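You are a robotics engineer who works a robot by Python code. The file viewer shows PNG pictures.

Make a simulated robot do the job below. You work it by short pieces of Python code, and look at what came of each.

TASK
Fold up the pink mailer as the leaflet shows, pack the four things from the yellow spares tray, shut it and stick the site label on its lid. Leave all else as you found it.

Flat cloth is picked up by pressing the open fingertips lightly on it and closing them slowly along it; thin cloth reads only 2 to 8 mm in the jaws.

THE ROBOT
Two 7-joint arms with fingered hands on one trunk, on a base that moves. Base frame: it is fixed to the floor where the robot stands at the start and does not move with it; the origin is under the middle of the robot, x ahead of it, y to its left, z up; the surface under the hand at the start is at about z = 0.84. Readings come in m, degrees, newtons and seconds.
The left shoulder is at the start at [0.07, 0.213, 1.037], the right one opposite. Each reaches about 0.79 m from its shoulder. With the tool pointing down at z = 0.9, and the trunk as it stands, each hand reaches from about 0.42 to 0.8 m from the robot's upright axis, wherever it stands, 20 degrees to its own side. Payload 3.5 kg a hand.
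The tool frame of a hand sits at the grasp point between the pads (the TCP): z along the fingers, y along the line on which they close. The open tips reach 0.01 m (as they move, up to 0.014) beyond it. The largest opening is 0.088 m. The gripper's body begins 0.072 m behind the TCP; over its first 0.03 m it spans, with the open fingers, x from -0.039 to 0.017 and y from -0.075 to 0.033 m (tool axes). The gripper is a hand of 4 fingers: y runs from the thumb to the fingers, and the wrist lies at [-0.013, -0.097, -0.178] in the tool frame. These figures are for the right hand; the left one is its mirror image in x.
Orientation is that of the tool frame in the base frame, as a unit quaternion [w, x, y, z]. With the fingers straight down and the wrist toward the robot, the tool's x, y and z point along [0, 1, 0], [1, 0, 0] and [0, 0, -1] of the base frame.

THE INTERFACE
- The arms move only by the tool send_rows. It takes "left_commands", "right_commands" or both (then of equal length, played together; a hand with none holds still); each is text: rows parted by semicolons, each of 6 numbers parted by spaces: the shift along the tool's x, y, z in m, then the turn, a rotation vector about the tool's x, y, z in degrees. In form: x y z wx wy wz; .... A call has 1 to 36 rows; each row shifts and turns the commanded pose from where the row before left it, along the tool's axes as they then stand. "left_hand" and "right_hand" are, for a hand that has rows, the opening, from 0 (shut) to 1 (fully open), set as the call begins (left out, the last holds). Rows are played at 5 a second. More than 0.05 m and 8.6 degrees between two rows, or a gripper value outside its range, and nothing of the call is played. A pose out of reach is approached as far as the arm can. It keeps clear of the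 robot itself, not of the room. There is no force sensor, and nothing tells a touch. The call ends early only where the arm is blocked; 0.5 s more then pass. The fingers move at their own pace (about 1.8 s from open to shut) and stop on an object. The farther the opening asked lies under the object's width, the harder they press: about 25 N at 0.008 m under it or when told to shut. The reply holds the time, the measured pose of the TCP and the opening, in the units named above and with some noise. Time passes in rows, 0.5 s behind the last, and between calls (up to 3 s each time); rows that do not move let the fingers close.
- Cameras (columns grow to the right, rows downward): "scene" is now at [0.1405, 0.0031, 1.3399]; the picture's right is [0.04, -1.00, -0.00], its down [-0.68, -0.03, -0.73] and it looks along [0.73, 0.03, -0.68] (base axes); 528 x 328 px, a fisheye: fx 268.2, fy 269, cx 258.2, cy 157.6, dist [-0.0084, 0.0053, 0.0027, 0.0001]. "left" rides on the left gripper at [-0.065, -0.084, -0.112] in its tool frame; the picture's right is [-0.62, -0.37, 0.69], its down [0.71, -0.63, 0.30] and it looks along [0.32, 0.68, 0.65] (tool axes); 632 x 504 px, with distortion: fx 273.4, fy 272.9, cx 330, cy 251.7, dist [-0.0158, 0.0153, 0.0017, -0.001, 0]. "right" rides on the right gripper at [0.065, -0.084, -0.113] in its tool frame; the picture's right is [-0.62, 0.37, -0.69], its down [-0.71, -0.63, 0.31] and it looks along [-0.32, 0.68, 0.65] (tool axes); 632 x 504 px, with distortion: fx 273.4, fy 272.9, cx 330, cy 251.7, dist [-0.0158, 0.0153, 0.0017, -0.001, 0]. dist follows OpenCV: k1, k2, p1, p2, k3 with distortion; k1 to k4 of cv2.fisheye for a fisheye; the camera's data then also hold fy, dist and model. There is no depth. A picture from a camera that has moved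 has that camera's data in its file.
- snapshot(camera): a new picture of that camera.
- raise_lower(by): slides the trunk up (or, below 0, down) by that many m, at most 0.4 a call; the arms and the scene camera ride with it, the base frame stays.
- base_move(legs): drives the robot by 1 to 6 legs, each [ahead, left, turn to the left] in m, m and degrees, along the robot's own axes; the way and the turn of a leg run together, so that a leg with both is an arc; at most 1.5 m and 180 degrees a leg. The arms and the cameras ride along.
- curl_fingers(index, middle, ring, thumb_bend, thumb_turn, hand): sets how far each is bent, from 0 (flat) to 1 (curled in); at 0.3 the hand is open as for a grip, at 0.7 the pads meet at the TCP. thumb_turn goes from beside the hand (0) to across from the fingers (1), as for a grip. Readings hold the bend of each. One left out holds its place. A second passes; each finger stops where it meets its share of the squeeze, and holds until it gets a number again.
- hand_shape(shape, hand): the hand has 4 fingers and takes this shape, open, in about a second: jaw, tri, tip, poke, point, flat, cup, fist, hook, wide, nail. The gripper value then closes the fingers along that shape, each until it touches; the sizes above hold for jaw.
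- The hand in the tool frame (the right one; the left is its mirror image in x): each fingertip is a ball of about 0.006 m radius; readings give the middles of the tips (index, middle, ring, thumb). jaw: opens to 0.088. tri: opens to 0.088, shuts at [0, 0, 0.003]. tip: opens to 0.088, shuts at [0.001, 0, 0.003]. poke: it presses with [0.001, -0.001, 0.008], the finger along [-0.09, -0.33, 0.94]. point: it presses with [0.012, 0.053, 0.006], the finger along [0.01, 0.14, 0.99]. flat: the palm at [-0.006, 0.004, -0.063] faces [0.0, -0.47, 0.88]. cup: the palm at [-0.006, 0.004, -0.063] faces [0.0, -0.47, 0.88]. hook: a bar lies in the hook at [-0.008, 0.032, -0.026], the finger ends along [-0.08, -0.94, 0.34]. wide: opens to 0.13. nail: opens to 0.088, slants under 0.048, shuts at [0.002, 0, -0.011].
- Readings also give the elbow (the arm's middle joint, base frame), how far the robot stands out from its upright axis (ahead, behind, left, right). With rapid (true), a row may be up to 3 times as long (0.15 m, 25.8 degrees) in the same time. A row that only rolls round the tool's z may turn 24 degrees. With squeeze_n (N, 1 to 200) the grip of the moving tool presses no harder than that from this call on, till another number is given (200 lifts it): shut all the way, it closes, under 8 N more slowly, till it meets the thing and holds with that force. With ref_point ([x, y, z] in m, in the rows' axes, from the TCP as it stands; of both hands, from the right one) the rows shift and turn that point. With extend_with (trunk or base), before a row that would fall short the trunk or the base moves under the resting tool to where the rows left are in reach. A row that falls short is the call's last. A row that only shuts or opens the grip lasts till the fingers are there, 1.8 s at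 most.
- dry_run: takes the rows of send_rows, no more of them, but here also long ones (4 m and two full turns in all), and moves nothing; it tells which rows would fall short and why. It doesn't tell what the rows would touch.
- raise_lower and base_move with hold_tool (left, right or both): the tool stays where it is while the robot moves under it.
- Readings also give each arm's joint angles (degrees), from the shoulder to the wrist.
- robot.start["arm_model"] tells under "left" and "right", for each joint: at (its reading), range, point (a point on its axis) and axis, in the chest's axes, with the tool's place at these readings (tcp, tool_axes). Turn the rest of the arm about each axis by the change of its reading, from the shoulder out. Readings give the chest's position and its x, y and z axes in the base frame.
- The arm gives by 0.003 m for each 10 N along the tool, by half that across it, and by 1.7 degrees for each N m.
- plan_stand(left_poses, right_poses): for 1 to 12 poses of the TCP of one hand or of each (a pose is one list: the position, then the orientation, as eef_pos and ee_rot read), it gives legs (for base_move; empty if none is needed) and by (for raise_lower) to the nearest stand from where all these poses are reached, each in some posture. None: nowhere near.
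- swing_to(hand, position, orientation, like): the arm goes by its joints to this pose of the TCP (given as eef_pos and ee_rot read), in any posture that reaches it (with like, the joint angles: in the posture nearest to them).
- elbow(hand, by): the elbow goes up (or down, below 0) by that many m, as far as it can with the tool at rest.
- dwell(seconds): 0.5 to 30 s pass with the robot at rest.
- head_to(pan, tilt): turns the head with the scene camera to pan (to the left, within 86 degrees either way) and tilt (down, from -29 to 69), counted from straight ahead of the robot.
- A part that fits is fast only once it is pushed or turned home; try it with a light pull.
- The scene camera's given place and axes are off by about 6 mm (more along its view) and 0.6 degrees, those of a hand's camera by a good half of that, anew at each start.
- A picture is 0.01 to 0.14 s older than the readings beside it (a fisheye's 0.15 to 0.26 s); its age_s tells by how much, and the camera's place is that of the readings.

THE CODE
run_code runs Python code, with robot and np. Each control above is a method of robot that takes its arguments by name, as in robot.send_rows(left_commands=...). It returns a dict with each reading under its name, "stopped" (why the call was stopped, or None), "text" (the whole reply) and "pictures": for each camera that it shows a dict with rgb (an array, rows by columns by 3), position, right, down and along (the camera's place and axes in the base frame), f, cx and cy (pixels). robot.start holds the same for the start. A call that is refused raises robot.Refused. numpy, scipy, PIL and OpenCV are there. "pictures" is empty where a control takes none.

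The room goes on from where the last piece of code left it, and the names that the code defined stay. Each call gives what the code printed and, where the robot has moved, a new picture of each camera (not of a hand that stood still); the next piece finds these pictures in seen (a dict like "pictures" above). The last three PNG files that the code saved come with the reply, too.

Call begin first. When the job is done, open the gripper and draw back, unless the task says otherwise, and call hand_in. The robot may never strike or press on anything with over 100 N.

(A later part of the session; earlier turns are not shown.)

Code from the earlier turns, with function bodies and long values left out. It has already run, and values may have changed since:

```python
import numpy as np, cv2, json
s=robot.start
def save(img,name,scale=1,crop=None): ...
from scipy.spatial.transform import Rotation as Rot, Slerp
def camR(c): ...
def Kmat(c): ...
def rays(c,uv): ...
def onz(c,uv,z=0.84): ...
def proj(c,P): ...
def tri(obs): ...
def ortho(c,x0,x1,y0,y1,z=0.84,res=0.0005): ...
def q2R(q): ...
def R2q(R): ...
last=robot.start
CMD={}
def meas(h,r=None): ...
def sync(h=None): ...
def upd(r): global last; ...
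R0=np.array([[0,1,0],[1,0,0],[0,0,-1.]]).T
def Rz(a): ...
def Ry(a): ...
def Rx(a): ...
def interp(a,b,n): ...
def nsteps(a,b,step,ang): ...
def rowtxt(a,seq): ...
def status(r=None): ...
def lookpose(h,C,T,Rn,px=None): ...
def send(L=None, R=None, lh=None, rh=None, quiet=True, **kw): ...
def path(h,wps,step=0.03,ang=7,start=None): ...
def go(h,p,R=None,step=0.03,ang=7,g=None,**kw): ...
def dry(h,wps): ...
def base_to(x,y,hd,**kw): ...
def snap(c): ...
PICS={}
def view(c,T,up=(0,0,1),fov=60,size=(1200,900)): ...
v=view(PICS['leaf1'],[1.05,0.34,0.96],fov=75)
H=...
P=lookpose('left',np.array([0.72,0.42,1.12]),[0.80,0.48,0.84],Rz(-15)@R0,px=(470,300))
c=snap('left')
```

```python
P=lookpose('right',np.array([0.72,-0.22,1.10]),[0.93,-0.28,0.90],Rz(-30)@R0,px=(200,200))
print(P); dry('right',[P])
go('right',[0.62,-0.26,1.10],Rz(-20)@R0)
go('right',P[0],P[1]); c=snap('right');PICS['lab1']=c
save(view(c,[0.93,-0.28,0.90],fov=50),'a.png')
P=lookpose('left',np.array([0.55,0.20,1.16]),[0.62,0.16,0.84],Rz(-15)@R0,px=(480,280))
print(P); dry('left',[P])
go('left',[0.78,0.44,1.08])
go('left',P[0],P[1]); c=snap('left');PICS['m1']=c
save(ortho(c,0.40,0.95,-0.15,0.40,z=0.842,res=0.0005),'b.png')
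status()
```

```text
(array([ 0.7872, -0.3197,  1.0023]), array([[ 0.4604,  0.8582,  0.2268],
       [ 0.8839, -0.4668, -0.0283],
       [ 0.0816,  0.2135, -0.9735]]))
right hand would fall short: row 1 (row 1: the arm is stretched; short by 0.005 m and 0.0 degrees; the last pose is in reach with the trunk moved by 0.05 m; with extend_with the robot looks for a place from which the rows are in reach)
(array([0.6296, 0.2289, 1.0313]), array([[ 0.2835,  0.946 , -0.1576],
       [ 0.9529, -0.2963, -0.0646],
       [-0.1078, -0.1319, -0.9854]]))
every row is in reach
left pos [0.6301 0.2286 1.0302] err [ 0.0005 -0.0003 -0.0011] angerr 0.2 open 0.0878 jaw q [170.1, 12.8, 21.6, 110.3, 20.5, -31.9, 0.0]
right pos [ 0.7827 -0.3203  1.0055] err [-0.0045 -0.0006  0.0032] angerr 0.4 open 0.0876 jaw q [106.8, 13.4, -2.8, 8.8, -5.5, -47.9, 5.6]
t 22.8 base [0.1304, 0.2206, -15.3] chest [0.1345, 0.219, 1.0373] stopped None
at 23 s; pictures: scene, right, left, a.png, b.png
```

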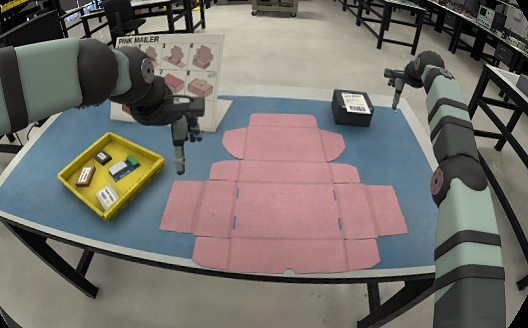

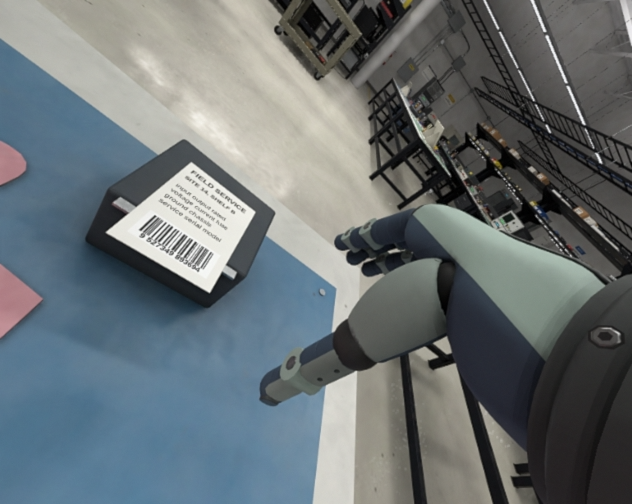

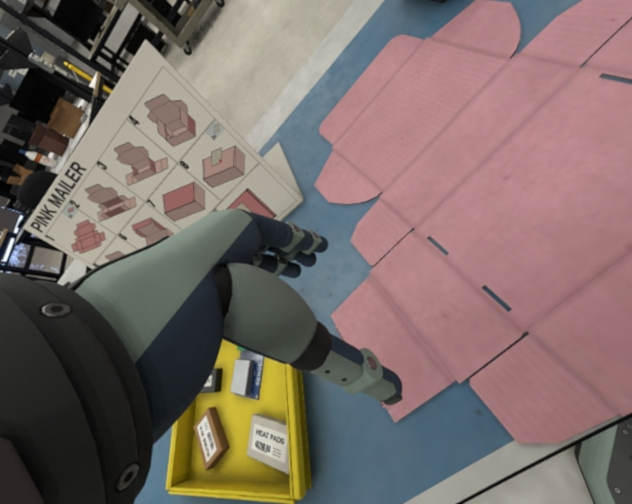

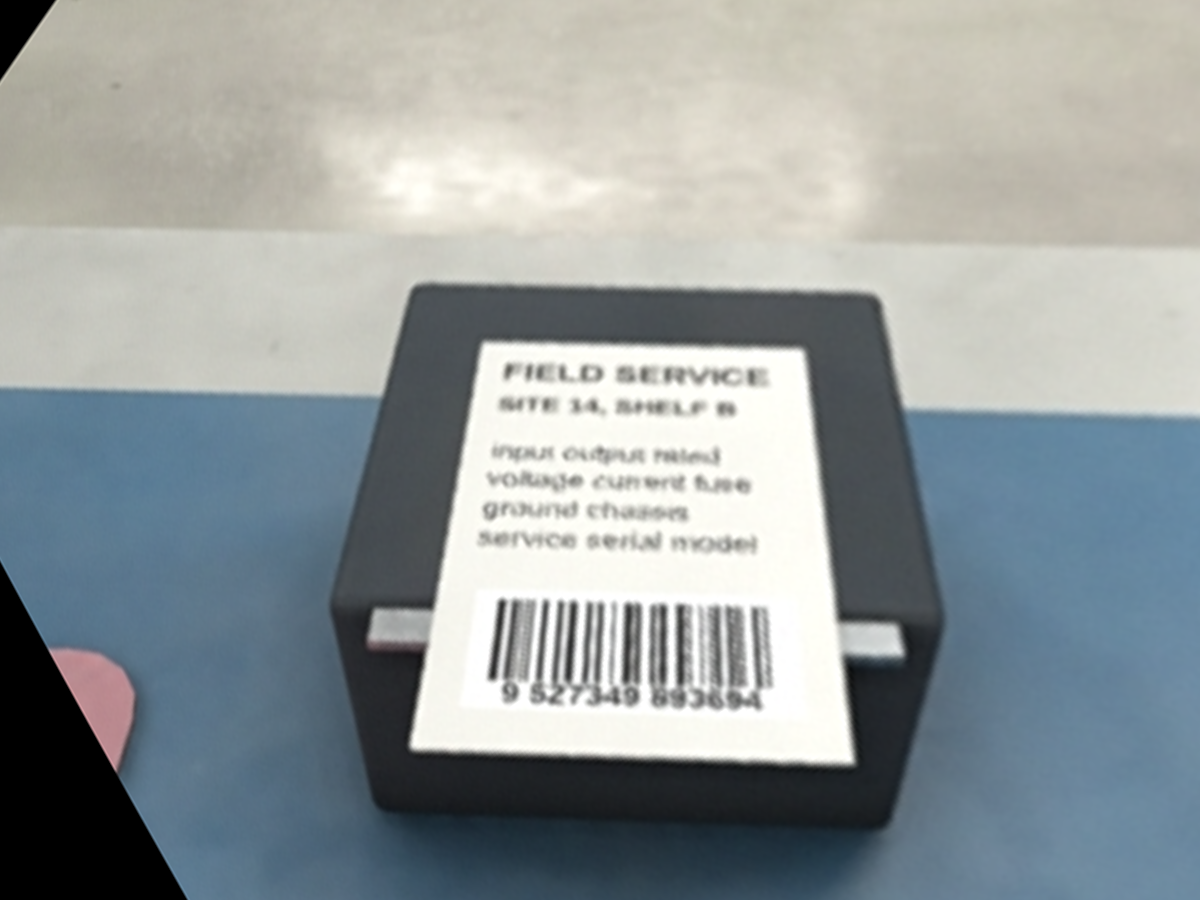

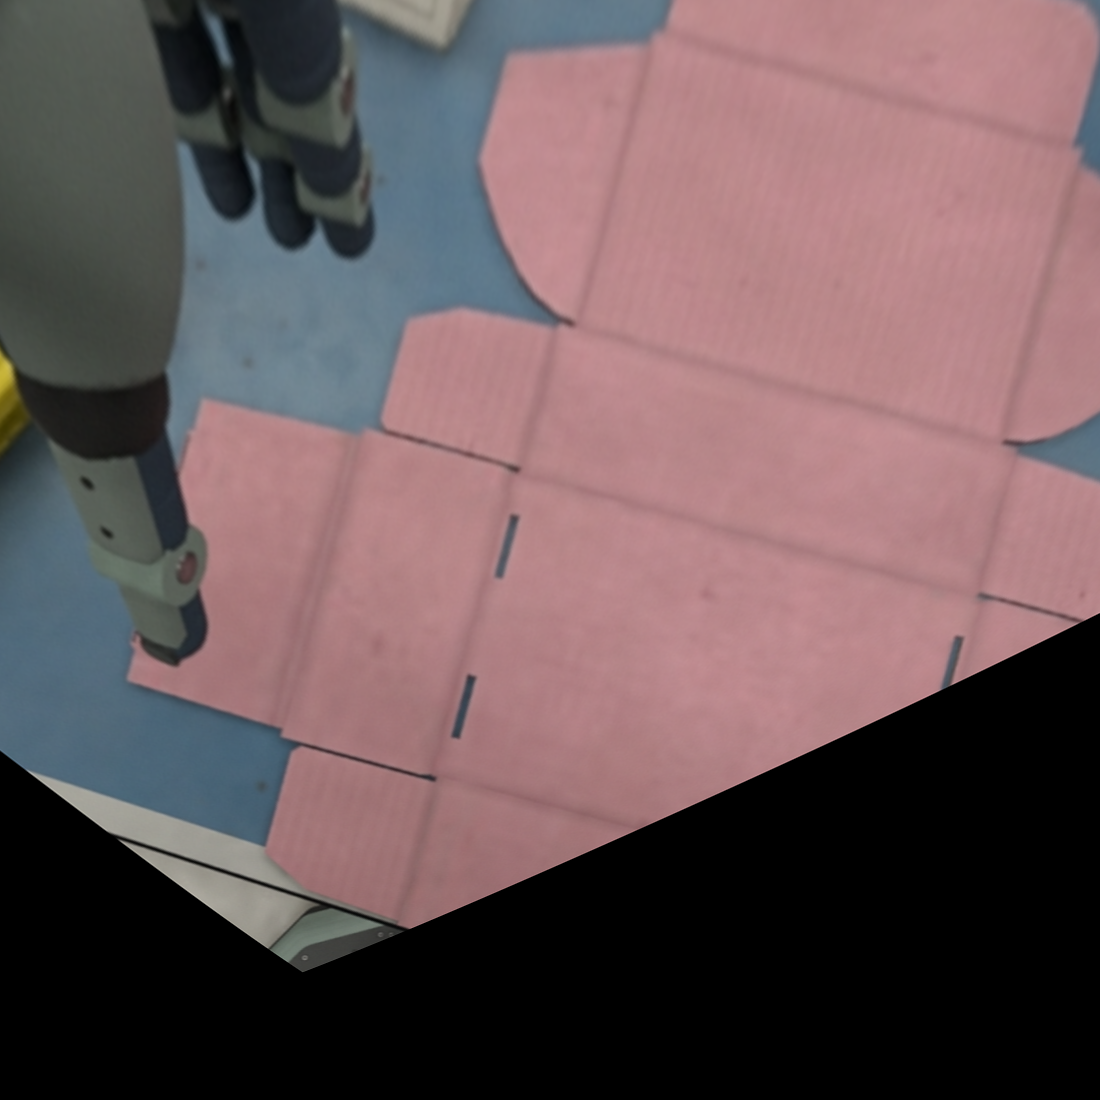

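```python
sync('right')
P=lookpose('right',np.array([0.49,-0.10,1.17]),[0.55,-0.10,0.84],Rz(-15)@R0,px=(170,280))
print(P); dry('right',[P])
go('right',[0.66,-0.26,1.06],Rz(-20)@R0)
go('right',P[0],P[1]); c=snap('right');PICS['m2']=c
# mailer frame: origin base centre, u ahead, v left
MO=np.array([0.607,0.042,0.84]);MA=-14.5
def M(u,v,w=0): return MO+Rz(MA)@np.array([u,v,w],float)
def toM(p): return (np.array(p,float)-MO)@Rz(MA)
def orthoM(c,u0,u1,v0,v1,w=0.002,res=0.0005,grid=0.05):
    us=np.arange(u1,u0,-res);vs=np.arange(v1,v0,-res)
    U,V=np.meshgrid(us,vs,indexing='ij')
    Pp=MO+np.c_[U.ravel(),V.ravel(),np.full(U.size,w)]@Rz(MA).T
    uv=proj(c,Pp).reshape(U.shape+(2,)).astype(np.float32)
    im=cv2.remap(c['rgb'],uv[...,0],uv[...,1],cv2.INTER_CUBIC)
    if grid:
        for u in np.arange(np.ceil(u0/grid)*grid,u1,grid):
            y=int(round((u1-u)/res)); cv2.putText(im,'%d'%round(u*1000),(2,y),0,0.4,(255,255,0),1)
            for v in np.arange(np.ceil(v0/grid)*grid,v1,grid):
                x=int(round((v1-v)/res)); cv2.drawMarker(im,(x,y),(0,255,0),cv2.MARKER_CROSS,7,1)
        for v in np.arange(np.ceil(v0/grid)*grid,v1,grid):
            x=int(round((v1-v)/res)); cv2.putText(im,'%d'%round(v*1000),(x,12),0,0.4,(255,255,0),1)
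    return im
save(orthoM(PICS['m1'],-0.2,0.42,-0.32,0.32),'a.png')
save(orthoM(PICS['m2'],-0.2,0.42,-0.32,0.32),'b.png')
```

```text
(array([ 0.5365, -0.1687,  1.0391]), array([[ 0.2437,  0.9575, -0.1542],
       [ 0.9668, -0.2272,  0.1173],
       [ 0.0772, -0.1777, -0.9811]]))
every row is in reach
at 27 s; pictures: scene, right, a.png, b.png
```

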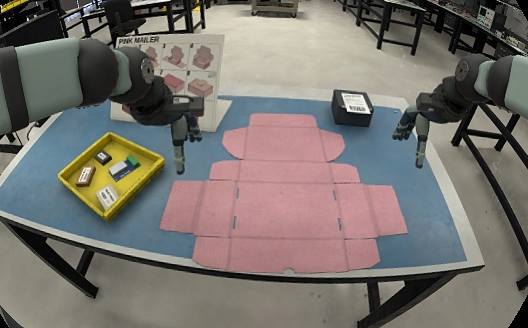

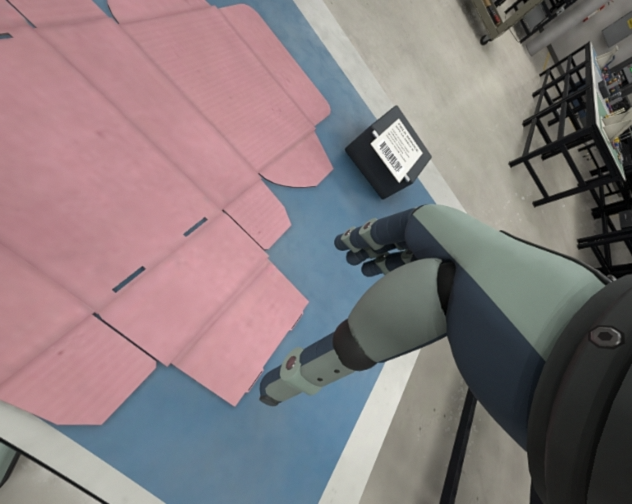

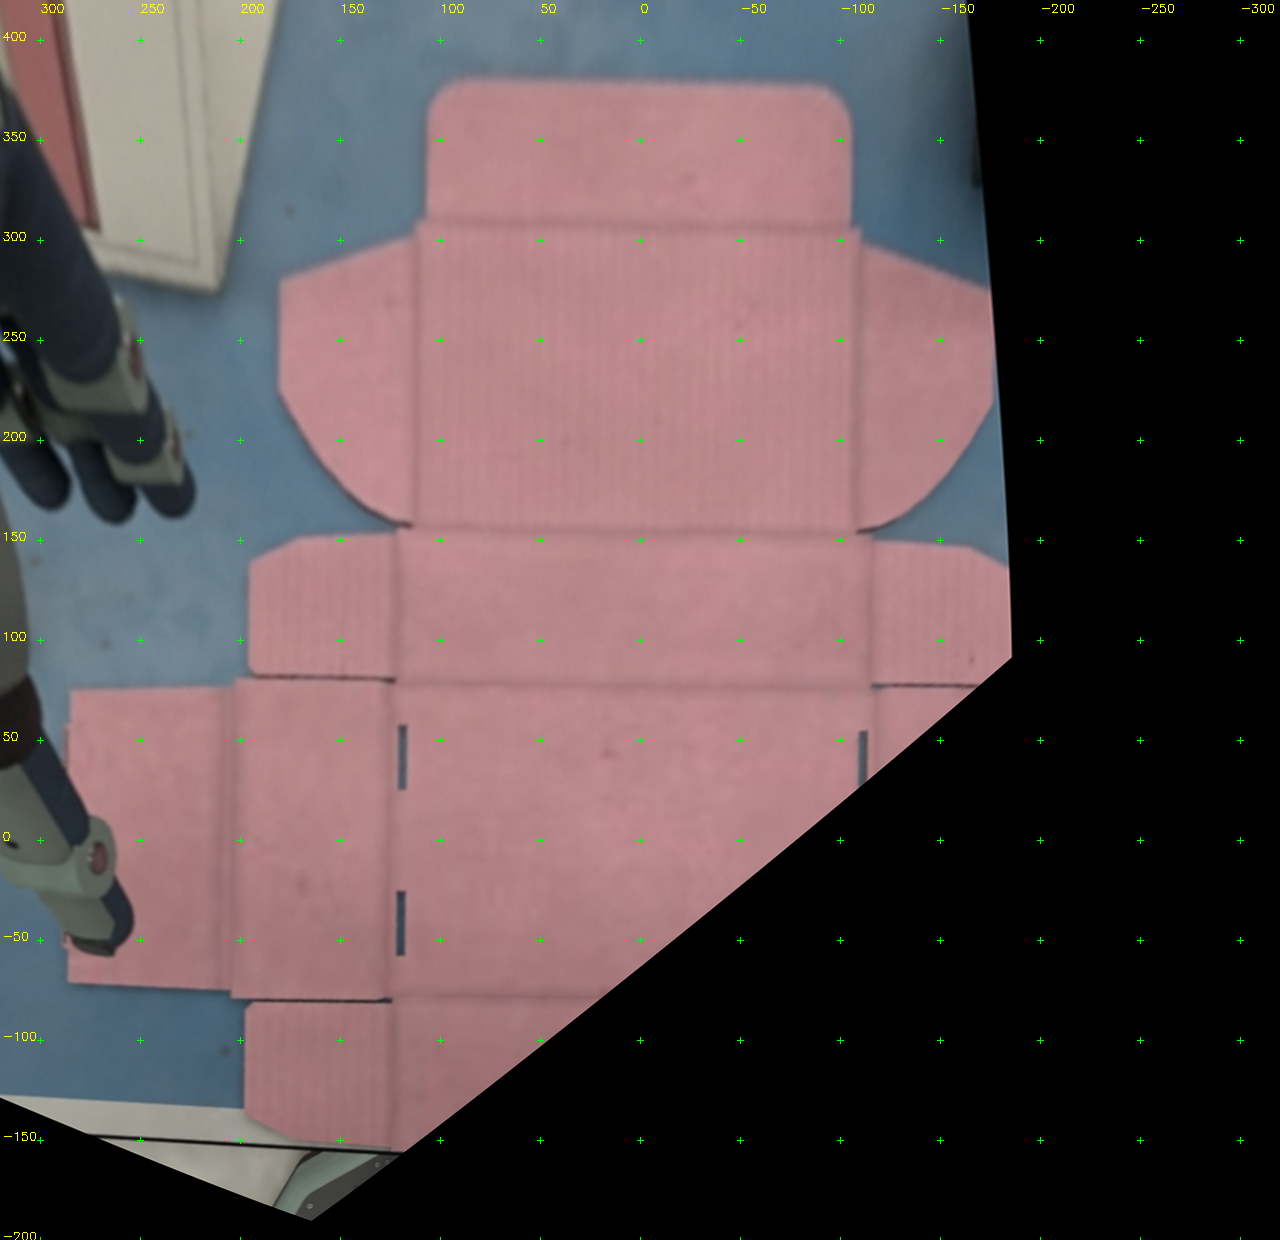

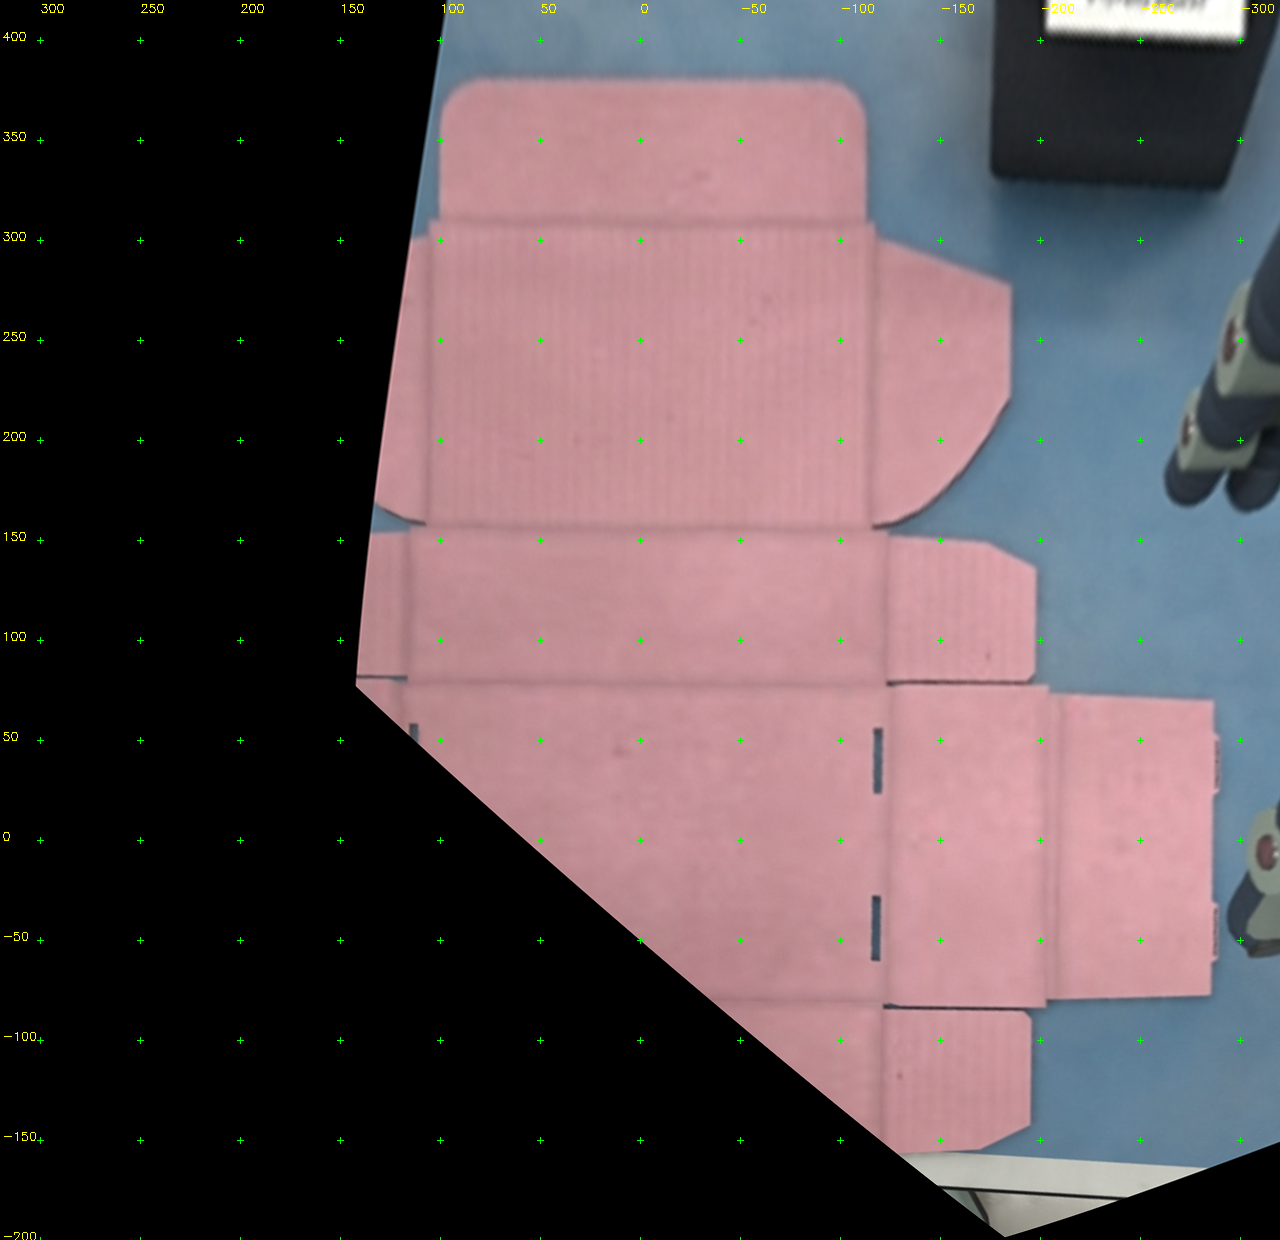

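```python
b=M(-0.50,0)
go('left',[0.62,0.25,1.06],Rz(-15)@R0)
go('right',[0.53,-0.17,1.06],Rz(-15)@R0)
r=base_to(b[0],b[1],-15.0)
r=upd(robot.raise_lower(by=0.10,hold_tool='both'));sync()
r=upd(robot.head_to(pan=0,tilt=52))
status()
CAL=[]
def grab(cam):
    r=robot.snapshot(camera=cam); c=dict(r['pictures'][cam]); c['name']=cam
    return c,r
c,r=grab('scene');CAL.append(c); print(r.keys())
def RM(yaw=0,pitch=0,roll=0): # tool orientation in mailer frame: pitch>0 points the fingers ahead, roll>0 points them to the left
    return Rz(MA+yaw)@Rx(roll)@Ry(-pitch)@R0
views={'left':[(M(0.02,0.16,0.16),RM(0,-15,0)),(M(0.02,0.10,0.10),RM(-50,-20,0)),(M(0.08,0.14,0.14),RM(30,-20,10)),(M(0.04,0.2,0.22),RM(0,0,0))],
 'right':[(M(0.02,-0.16,0.16),RM(0,-15,0)),(M(0.02,-0.10,0.10),RM(50,-20,0)),(M(0.08,-0.14,0.14),RM(-30,-20,-10)),(M(0.04,-0.2,0.22),RM(0,0,0))]}
for h in views: dry(h,views[h])
```

```text
left pos [0.6123 0.2009 1.0586] err [ 0.0002 -0.0001  0.0004] angerr 0.0 open 0.0878 jaw q [160.5, 24.8, 37.3, 125.7, 44.3, -5.8, -1.1]
right pos [ 0.5256 -0.2161  1.0605] err [ 0.0003 -0.0001  0.0004] angerr 0.0 open 0.0878 jaw q [160.9, -14.7, -31.4, 119.7, -34.0, -9.0, -1.9]
t 33.8 base [0.1189, 0.1679, -15.2] chest [0.1255, 0.1671, 1.1343] stopped None
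dict_keys(['stopped', 'text', 'taken', 'pictures'])
every row is in reach
every row is in reach
at 34 s; pictures: scene, right, left
```

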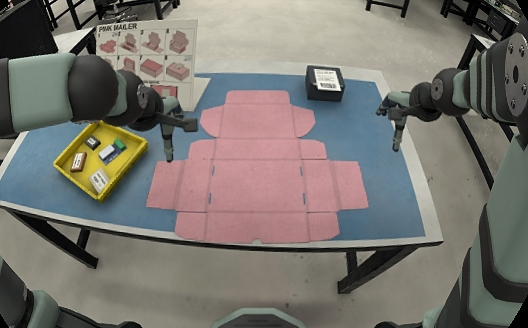

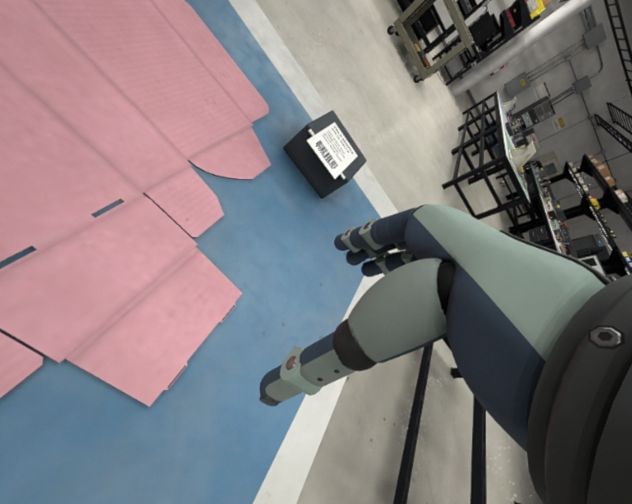

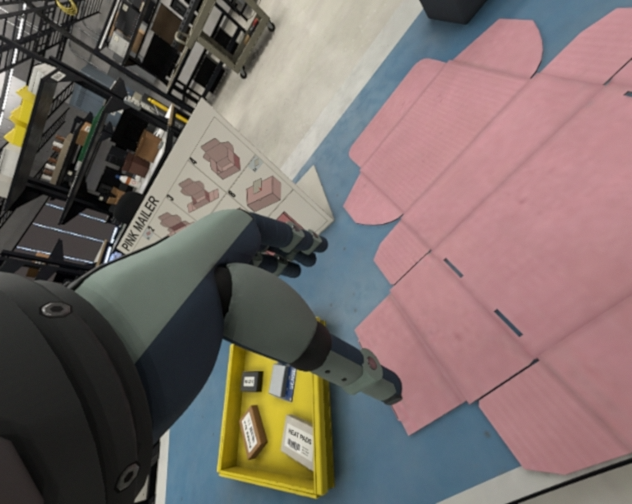

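```python
def hold(h,n=2,**kw):
    return send(**{('L' if h=='left' else 'R'):[CMD[h]]*n},**kw)
for h in ['left','right']:
    for p,R in views[h]:
        go(h,p,R); hold(h,1)
        c,r=grab(h); c['tool']=meas(h); c['cmd']=CMD[h]; CAL.append(c)
    sgn=1 if h=='left' else -1
    go(h,M(0.0,0.26*sgn,0.22),RM(0,0,0))
for pan,tilt in [(20,60),(-20,45),(0,52)]:
    upd(robot.head_to(pan=pan,tilt=tilt)); upd(robot.dwell(seconds=0.5)); c,r=grab('scene');CAL.append(c)
status()
save(np.vstack([np.hstack([c['rgb'] for c in CAL[1:3]]),np.hstack([c['rgb'] for c in CAL[3:5]])]),'a.png')
save(np.vstack([np.hstack([c['rgb'] for c in CAL[5:7]]),np.hstack([c['rgb'] for c in CAL[7:9]])]),'b.png')
for c in CAL[1:9]:
    p,R=c['tool']; print(c['name'],R.T@(c['position']-p),Rot.from_matrix(R.T@camR(c)).as_rotvec(degrees=True), p-c['cmd'][0])
```

```text
left pos [0.6702 0.291  1.062 ] err [-0.0019 -0.0027  0.002 ] angerr 0.2 open 0.0878 jaw q [162.2, 38.2, 25.0, 117.5, 42.6, -7.2, -23.1]
right pos [ 0.5409 -0.2099  1.0595] err [-0.001  -0.0002 -0.0005] angerr 0.2 open 0.0878 jaw q [166.2, 3.9, -9.8, 118.3, -5.4, -10.9, -8.6]
t 62.9 base [0.1189, 0.1679, -15.2] chest [0.1242, 0.1678, 1.1374] stopped None
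left [-0.0664 -0.084  -0.1132] [ -44.9944  -43.6737 -128.5236] [ 0.0006 -0.0014 -0.001 ]
left [-0.0649 -0.0839 -0.1125] [ -45.033   -43.6936 -128.329 ] [-0.0005 -0.001   0.0008]
left [-0.0661 -0.084  -0.1135] [ -44.7917  -43.7561 -128.4809] [-0.0006 -0.0014 -0.0001]
left [-0.0672 -0.0841 -0.1129] [ -45.0508  -43.8459 -128.248 ] [-0.0024 -0.0008  0.0003]
right [ 0.0663 -0.0855 -0.1141] [-45.0723  43.7663 128.4785] [ 0.001  -0.0017 -0.0009]
right [ 0.0648 -0.0824 -0.1134] [-45.007   43.7205 128.405 ] [-0.0019  0.0002  0.0005]
right [ 0.0657 -0.0825 -0.113 ] [-45.2699  43.5712 128.4946] [-0.0006  0.0005  0.0021]
right [ 0.065  -0.0844 -0.1133] [-45.0992  43.6934 128.4335] [-0.0008 -0.0007 -0.0005]
at 63 s; pictures: scene, right, left, a.png, b.png
```

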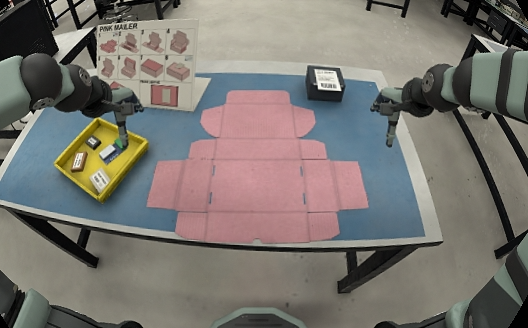

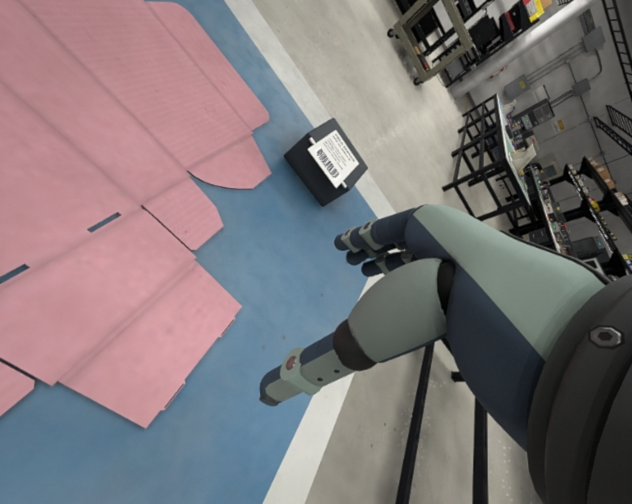

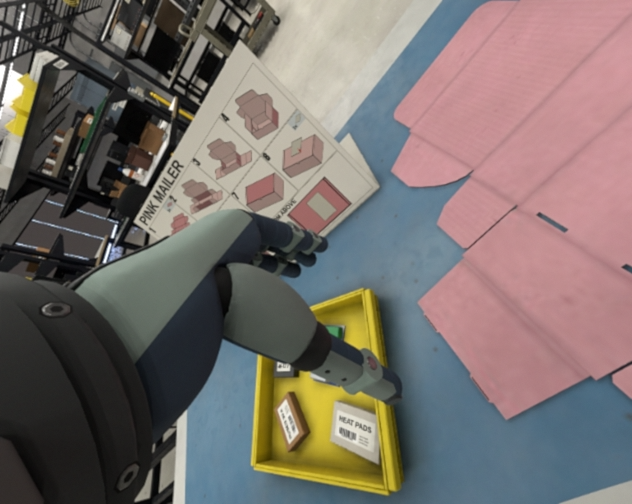

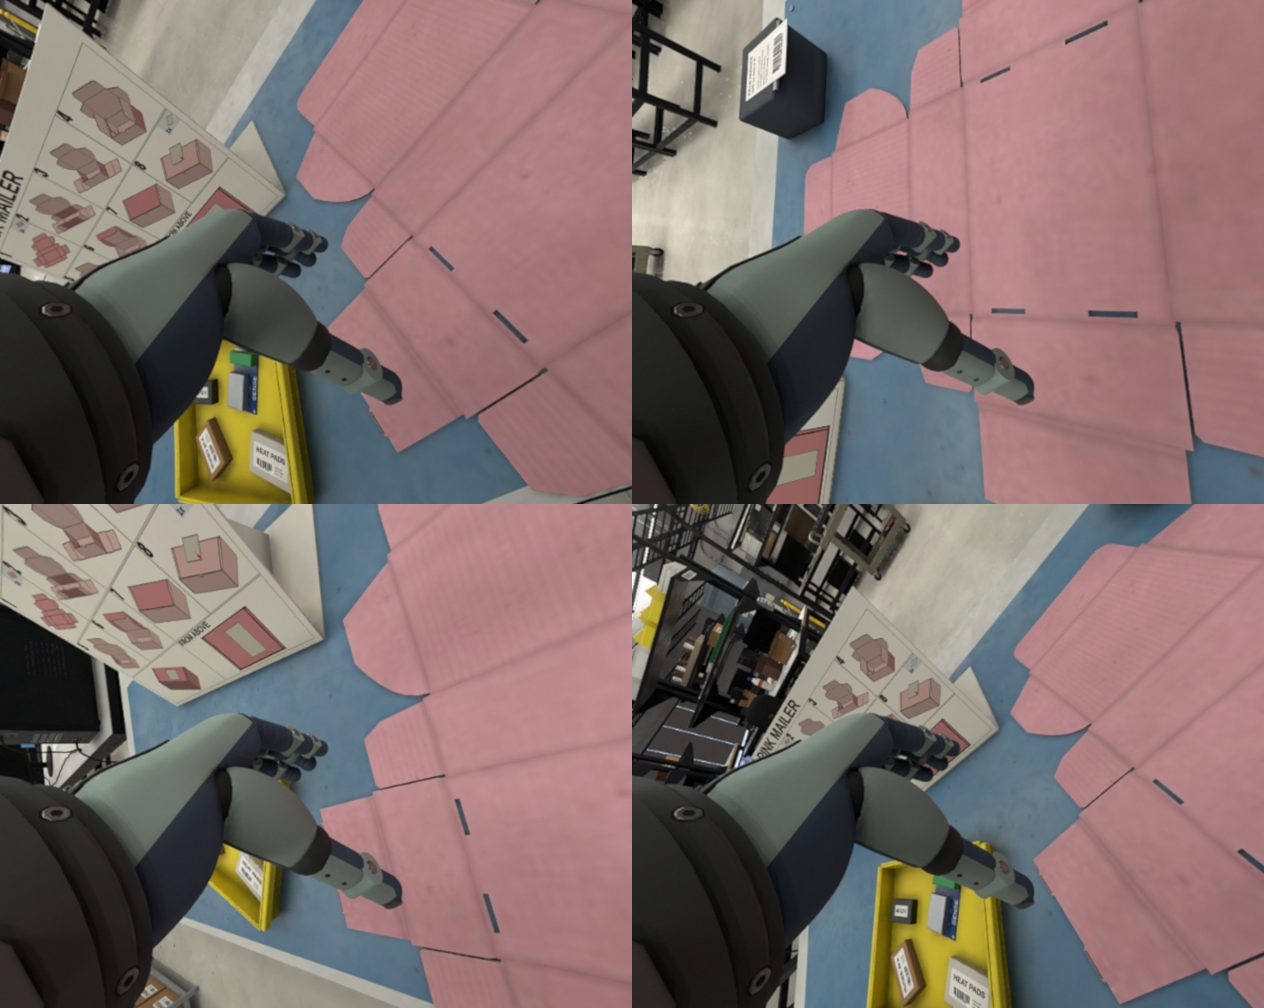

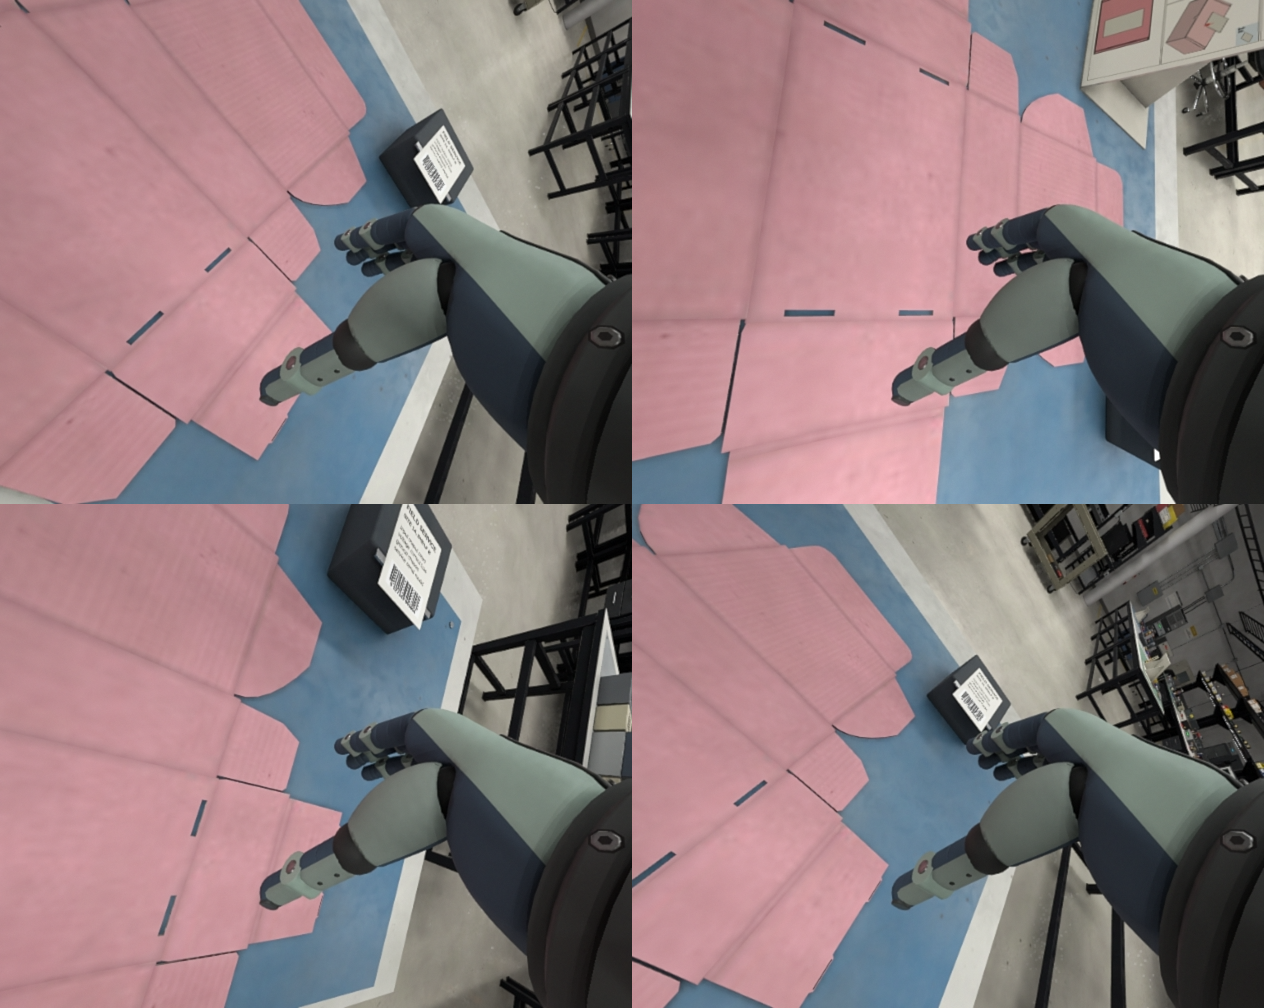

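```python
from scipy.optimize import least_squares
for k,n in [('m1','left'),('m2','right'),('l1','left'),('r1','right'),('s1','scene')]:
    c=dict(PICS[k]);c['name']=n;CAL.append(c)
for n in ['left','right','scene']:
    c=dict(robot.start['pictures'][n]);c['name']=n;CAL.append(c)
feats=[]
for sg in (1,-1):
    feats+=[(41,116*sg),(-42,116*sg),(82,198*sg),(-82,198*sg),(157,120*sg),(278,180*sg),(72,286*sg),(-75,286*sg),(140,192*sg),(305,110*sg),(372,100*sg)]
feats=np.array(feats)/1000
handmask={}
for h,poly in [('left',[(0,265),(75,270),(225,195),(335,225),(335,290),(410,360),(410,415),(290,385),(215,375),(160,450),(150,504),(0,504)]),('right',[(632,265),(580,265),(425,195),(325,225),(325,290),(250,365),(250,415),(370,385),(450,380),(520,450),(520,504),(632,504)])]:
    m=np.zeros((504,632),np.uint8);cv2.fillPoly(m,[np.int32(poly)],1);handmask[h]=m
def patch(c,f,half,res=0.0005):
    im=orthoM(c,f[0]-half,f[0]+half,f[1]-half,f[1]+half,res=res,grid=0).astype(np.float32)
    return (im[...,0]-im[...,2])/(im.sum(2)+30)
def visible(c,f,half):
    uv=proj(c,[M(f[0]+a*half,f[1]+b*half,0.002) for a in(-1,0,1) for b in(-1,0,1)]);Hh,W=c['rgb'].shape[:2]
    if (uv<2).any() or (uv[:,0]>W-3).any() or (uv[:,1]>Hh-3).any(): return 0
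    if c['name']!='scene' and handmask[c['name']][uv[:,1].astype(int),uv[:,0].astype(int)].any(): return 0
    return abs(np.cross(uv[2]-uv[0],uv[6]-uv[0]))
obs=[]
for j,f in enumerate(feats):
    vis=[visible(c,f,0.022) for c in CAL]
    if max(vis)==0: continue
    ref=int(np.argmax(vis)); T=patch(CAL[ref],f,0.02)
    for i,c in enumerate(CAL):
        if vis[i]==0: continue
        I=patch(c,f,0.035); r=cv2.matchTemplate(I,T,cv2.TM_CCOEFF_NORMED); _,mx,_,(x,y)=cv2.minMaxLoc(r)
        if mx<0.85 or x in(0,r.shape[1]-1) or y in (0,r.shape[0]-1): continue
        dx=(r[y,x-1]-r[y,x+1])/(2*(r[y,x-1]-2*r[y,x]+r[y,x+1]));dy=(r[y-1,x]-r[y+1,x])/(2*(r[y-1,x]-2*r[y,x]+r[y+1,x]))
        u=f[0]+0.015-(y+dy)*0.0005; v=f[1]+0.015-(x+dx)*0.0005
        obs.append((i,j,proj(c,M(u,v,0.002))[0]))
print(len(obs))
names=['left','right','scene']
def fixc(c,d):
    c=dict(c);R=camR(c);U,_,Vt=np.linalg.svd(R);R=U@Vt;c['position']=c['position']+R@d[:3];R=R@Rot.from_rotvec(d[3:]).as_matrix()
    c['right'],c['down'],c['along']=R.T;return c
nC=len(CAL);nF=len(feats)
def resid(x):
    D=x[:18].reshape(3,6);E=x[18:18+6*nC].reshape(nC,6);F=x[18+6*nC:].reshape(nF,3)
    cs=[fixc(c,D[names.index(c['name'])]+E[i]) for i,c in enumerate(CAL)]
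    out=[]
    for i in range(nC):
        o=[a for a in obs if a[0]==i]
        if o: out.append(((proj(cs[i],F[[a[1] for a in o]])-np.array([a[2] for a in o]))/0.5).ravel())
    out.append((D/np.array([[.003]*3+[.006]*3,[.003]*3+[.006]*3,[.006]*3+[.01]*3])).ravel())
    out.append((E/np.array([.0007]*3+[.0015]*3)).ravel())
    out.append((F[:,2]-F[:,2].mean())/0.001)
    out.append(((F-F0)/0.02).ravel())
    return np.concatenate(out)
F0=np.array([M(f[0],f[1],0.002) for f in feats])
sol=least_squares(resid,np.r_[np.zeros(18+6*nC),F0.ravel()],loss='soft_l1',x_scale=0.001)
D=sol.x[:18].reshape(3,6);F=sol.x[18+6*nC:].reshape(nF,3)
print(D[:,:3]*1000,np.degrees(D[:,3:]));print('rms px',np.sqrt(np.mean(sol.fun[:2*len(obs)]**2))*0.5)
print((np.array([toM(p) for p in F])*1000).round(1))
cov=np.linalg.inv(sol.jac.T@sol.jac);print(np.sqrt(np.diag(cov))[:18].reshape(3,6)*1000, np.sqrt(np.diag(cov))[-3:]*1000)
DC={n:D[i] for i,n in enumerate(names)}
```

```text
242
[[-1.134  -0.4103 -3.7347]
 [-1.4458  1.368  -1.6591]
 [ 1.4714  0.9351  5.2704]] [[-0.0087  0.3542 -0.0439]
 [ 0.2439 -0.2201  0.1827]
 [-0.1702 -0.0037  0.0625]]
rms px 0.1371520779801513
[[  39.9  113.5    1.4]
 [ -44.9  116.4    1.5]
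 [  81.6  196.3    1.6]
 [ -84.3  197.7    1.5]
 [ 158.2  118.7    0.7]
 [ 280.1  178.2    2.1]
 [  69.1  280.3    1.5]
 [ -77.   286.3    1.7]
 [ 140.4  190.3    1.9]
 [ 308.   108.     1.4]
 [ 371.6  105.     1.7]
 [  39.  -113.1    1.3]
 [ -45.4 -117.     1.5]
 [  80.1 -195.1    1.5]
 [ -83.7 -195.7    1.6]
 [ 156.7 -116.9    1. ]
 [ 277.9 -176.     1.9]
 [  69.  -282.6    1.6]
 [ -78.3 -283.1    1.7]
 [ 138.9 -196.5    1.7]
 [ 305.5 -106.3    1.3]
 [ 370.8 -103.3    1.7]]
[[1.1331 0.9372 1.2533 2.0963 2.0228 1.9952]
 [1.1208 0.9704 1.2739 2.1424 2.1195 2.0111]
 [1.6144 1.6299 1.7439 2.0938 2.1647 1.9065]] [1.4335 1.0653 1.5413]
at 63 s; pictures: none, as the robot has not moved
```

```python
def cam(n):
    c,r=grab(n); return fixc(c,DC[n])
def fx(c,n):
    c=dict(c);c['name']=n;return fixc(c,DC[n])
E=sol.x[18:18+6*nC].reshape(nC,6)
CC=[fixc(c,DC[c['name']]+E[i]) for i,c in enumerate(CAL)]
def stitch(cs,u0,u1,v0,v1,w=0.0015,res=0.0005):
    us=np.arange(u1,u0,-res);vs=np.arange(v1,v0,-res);U,V=np.meshgrid(us,vs,indexing='ij')
    Pp=MO+np.c_[U.ravel(),V.ravel(),np.full(U.size,w)]@Rz(MA).T
    acc=np.zeros(U.shape+(3,));ws=np.zeros(U.shape)
    for c in cs:
        uv=proj(c,Pp).reshape(U.shape+(2,)).astype(np.float32)
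        m=np.ones(c['rgb'].shape[:2],np.float32)
        if c['name']!='scene': m-=handmask[c['name']]
        m[:2]=0;m[-2:]=0;m[:,:2]=0;m[:,-2:]=0
        mm=cv2.remap(m,uv[...,0],uv[...,1],cv2.INTER_LINEAR)
        gy=np.gradient(uv,axis=0);gx=np.gradient(uv,axis=1);dens=np.abs(gy[...,0]*gx[...,1]-gy[...,1]*gx[...,0])
        wt=(mm>0.99)*np.minimum(dens,2)**3
        acc+=cv2.remap(c['rgb'],uv[...,0],uv[...,1],cv2.INTER_CUBIC)*wt[...,None];ws+=wt
    return (acc/np.maximum(ws,1e-12)[...,None]).astype(np.uint8)
def gridon(im,u0,u1,v0,v1,res,grid=0.05):
    im=im.copy()
    for u in np.arange(np.ceil(u0/grid)*grid,u1,grid):
        y=int(round((u1-u)/res)); cv2.putText(im,'%d'%round(u*1000),(2,y),0,0.4,(255,255,0),1)
        for v in np.arange(np.ceil(v0/grid)*grid,v1,grid):
            cv2.drawMarker(im,(int(round((v1-v)/res)),y),(0,255,0),cv2.MARKER_CROSS,7,1)
    for v in np.arange(np.ceil(v0/grid)*grid,v1,grid):
        cv2.putText(im,'%d'%round(v*1000),(int(round((v1-v)/res)),12),0,0.4,(255,255,0),1)
    return im
MO=M(-0.002,0.001,0); MA=-14.7
im=stitch([c for c in CC if c['name']!='scene'],-0.2,0.42,-0.32,0.32)
FLAT=im
save(gridon(im,-0.2,0.42,-0.32,0.32,0.0005),'a.png')
g=im.astype(float).mean(2)
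from scipy.signal import find_peaks
pr=g[:,540:740].mean(1);pk,_=find_peaks(-pr,prominence=3);print('u creases',420-pk*0.5)
for nm,(a,b) in dict(base=(800,880),front=(1030,1090),back=(570,640),lid=(300,450)).items():
    pr=g[a:b].mean(0);pk,_=find_peaks(-pr,prominence=3);print(nm,'v creases',320-pk*0.5)
pink=(im[...,0].astype(int)-im[...,2]>12)
print('u extent',420-0.5*np.where(pink[:,560])[0][[0,-1]],'v extent',320-0.5*np.where(pink[840])[0][[0,-1]],320-0.5*np.where(pink[760])[0][[0,-1]],320-0.5*np.where(pink[1050])[0][[0,-1]],320-0.5*np.where(pink[620])[0][[0,-1]])
```

```text
u creases [ 387.   311.   202.   156.5   78.5  -79.5 -126.  -159.  -166.5 -177.5]
base v creases [ 285.5  207.5  200.5  122.  -124.5 -203.  -209.5 -287.5]
front v creases [ 196.   152.   119.5 -121.  -130.  -138.  -145.5 -154.  -177.  -184.5 -197. ]
back v creases [ 278.   195.   167.5  137.5  118.  -122.  -159.  -166.5 -199. ]
lid v creases [ 180.   154.5  108.5   39.5   17.   -13.5  -44.   -98.5 -115.5 -186.5]
u extent [ 382.5 -199. ] v extent [ 282.5 -285.5] [ 285. -288.] [ 194.5 -195.5] [ 192.5 -197. ]
at 63 s; pictures: a.png
```

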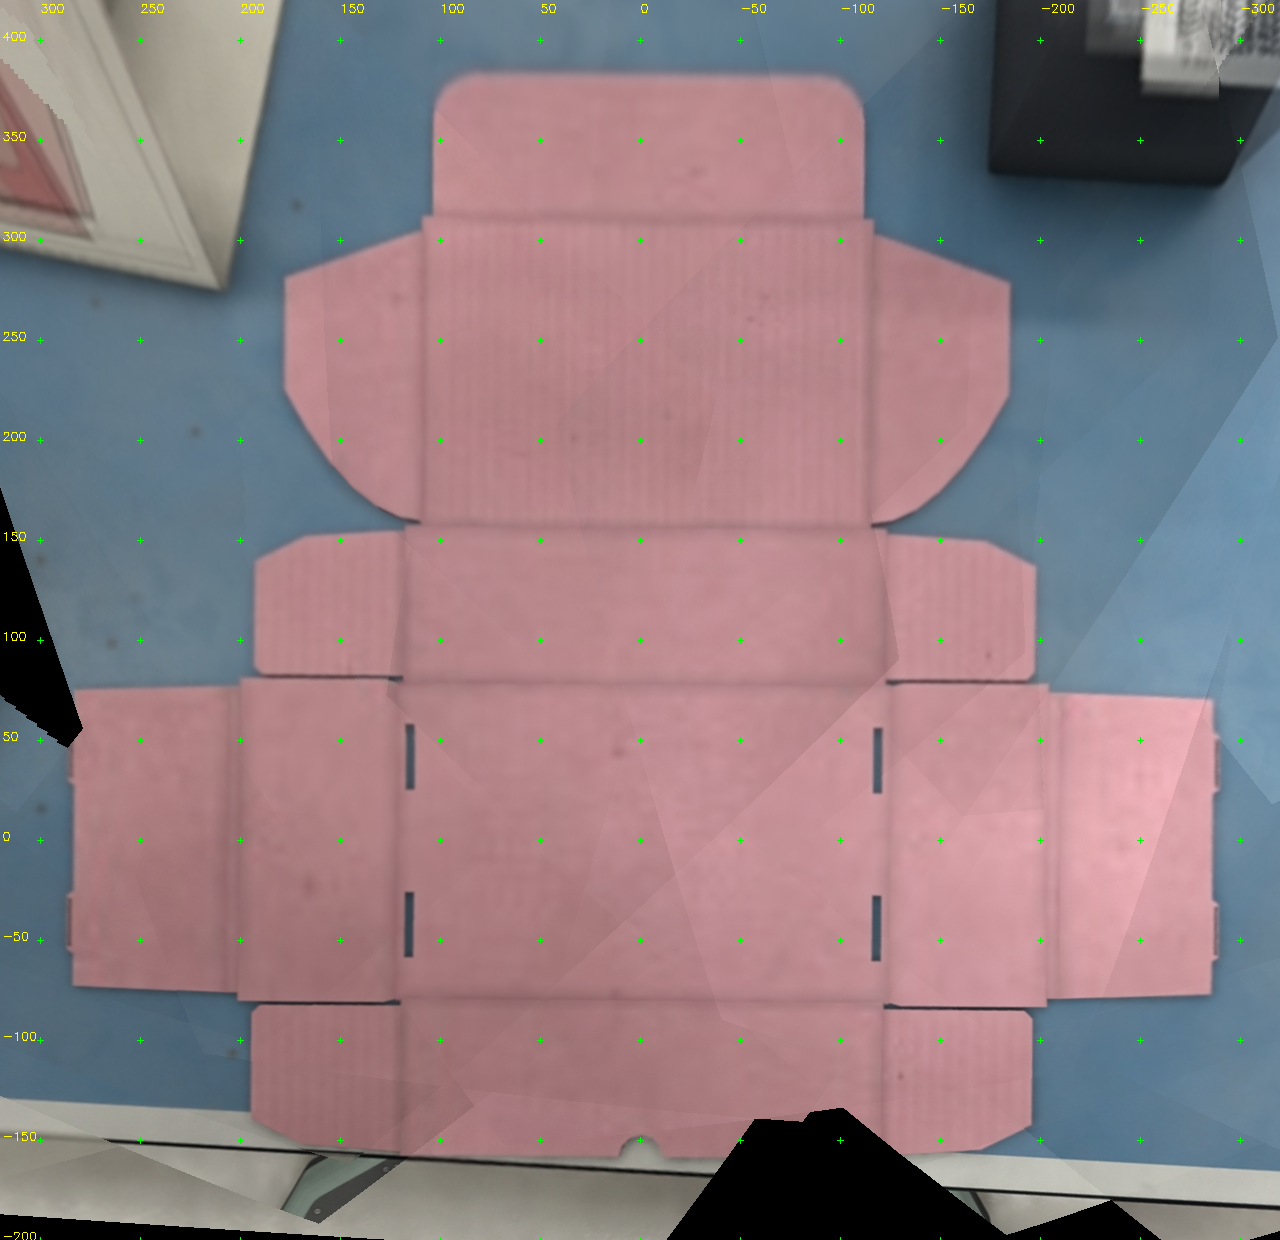

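```python
MO=M(-0.0005,-0.0013,0); MA=-15.15
r=upd(robot.hand_shape(shape='nail',hand='right')); print(r['right_fingertips'],r['right_bend'],r['right_opening'])
go('right',M(0.05,-0.10,0.14),RM(0,0,0),g=0.45); print(last['right_fingertips'],last['right_bend'],last['right_opening'])
T=M(0.05,-0.10,0.17)
P=lookpose('left',M(0.04,0.08,0.19),T,RM(-80,30,0),px=(450,170))
print(toM(P[0]),Rz(MA).T@P[1]); dry('left',[P])
```

```text
[[0.0003, 0.0484, 0.0019], [-0.0067, -0.003, -0.0356], [-0.0212, -0.0064, -0.0414], [-0.0004, -0.0504, 0.0011]] [0.31, 0.9, 0.92, 0.33, 0.97] 0.0863
[[0.0018, 0.0252, -0.0113], [-0.0075, -0.0041, -0.0395], [-0.0205, -0.0066, -0.046], [-0.0005, -0.0278, -0.0106]] [0.6, 0.93, 0.95, 0.39, 1.0] 0.0393
[ 0.13   -0.0425  0.1654] [[ 0.9787  0.1663  0.1205]
 [ 0.2033 -0.7009 -0.6837]
 [-0.0292  0.6936 -0.7197]]
every row is in reach
at 66 s; pictures: scene, right
```

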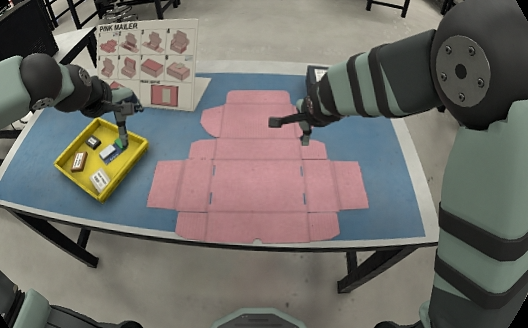

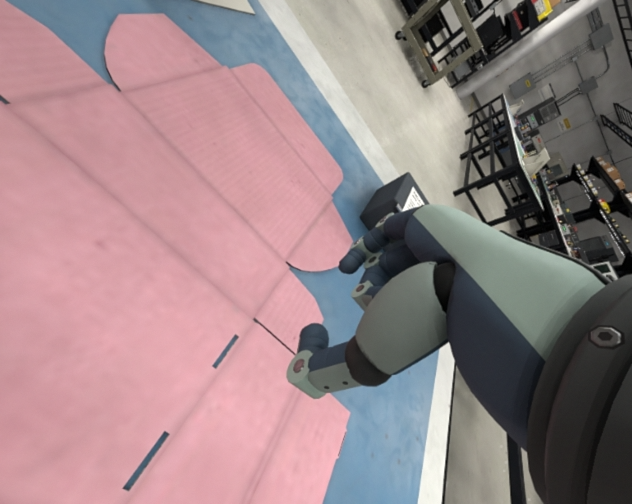

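```python
P=lookpose('left',M(0.04,0.14,0.17),M(0.05,-0.10,0.17),RM(-80,30,0),px=(470,150))
print(toM(P[0])); dry('left',[P])
go('left',P[0],P[1]);hold('left',1)
def tipsW(h,r=None):
    r=r or last; p,R=meas(h,r); return p+np.array(r[h+'_fingertips'])@R.T
def sideview(c,h,res=0.00025,ext=(-0.13,0.11,-0.15,0.03)):
    p,R=CMD[h]; ys=np.arange(ext[1],ext[0],-res);zs=np.arange(ext[2],ext[3],res);Z,Y=np.meshgrid(zs,ys,indexing='ij')
    uv=proj(c,p+np.c_[np.zeros(Y.size),Y.ravel(),Z.ravel()]@R.T).reshape(Y.shape+(2,)).astype(np.float32)
    im=cv2.remap(c['rgb'],uv[...,0],uv[...,1],cv2.INTER_CUBIC)
    for y in np.arange(-0.12,0.11,0.02):
        for z in np.arange(-0.14,0.03,0.02):
            cv2.drawMarker(im,(int((ext[1]-y)/res),int((z-ext[2])/res)),(0,255,0) if abs(y)+abs(z)>1e-6 else (255,0,0),cv2.MARKER_CROSS,7,1)
    for t in last[h+'_fingertips']:
        cv2.circle(im,(int((ext[1]-t[1])/res),int((t[2]-ext[2])/res)),int(0.006/res),(255,255,0),1)
    return im
c=cam('left');save(sideview(c,'right'),'a.png')
r=upd(robot.hand_shape(shape='poke',hand='right')); print(r['right_fingertips'],r['right_bend'])
c=cam('left');save(sideview(c,'right'),'b.png')
r=upd(robot.hand_shape(shape='jaw',hand='right')); print(r['right_fingertips'],r['right_bend'])
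c=cam('left');save(sideview(c,'right'),'c.png')
```

```text
[0.1377 0.0215 0.1577]
every row is in reach
[[0.0022, 0.003, 0.0026], [-0.0076, -0.0027, -0.0354], [-0.0209, -0.0047, -0.0428], [0.0106, 0.0019, -0.0334]] [0.7, 0.9, 0.93, 1.0, 0.93]
[[0.0037, 0.0465, 0.002], [-0.0089, 0.0426, 0.0044], [-0.0244, 0.0431, 0.0019], [0.0009, -0.0472, 0.0014]] [0.32, 0.36, 0.36, 0.36, 0.98]
at 73 s; pictures: scene, right, left, a.png, b.png, c.png
```

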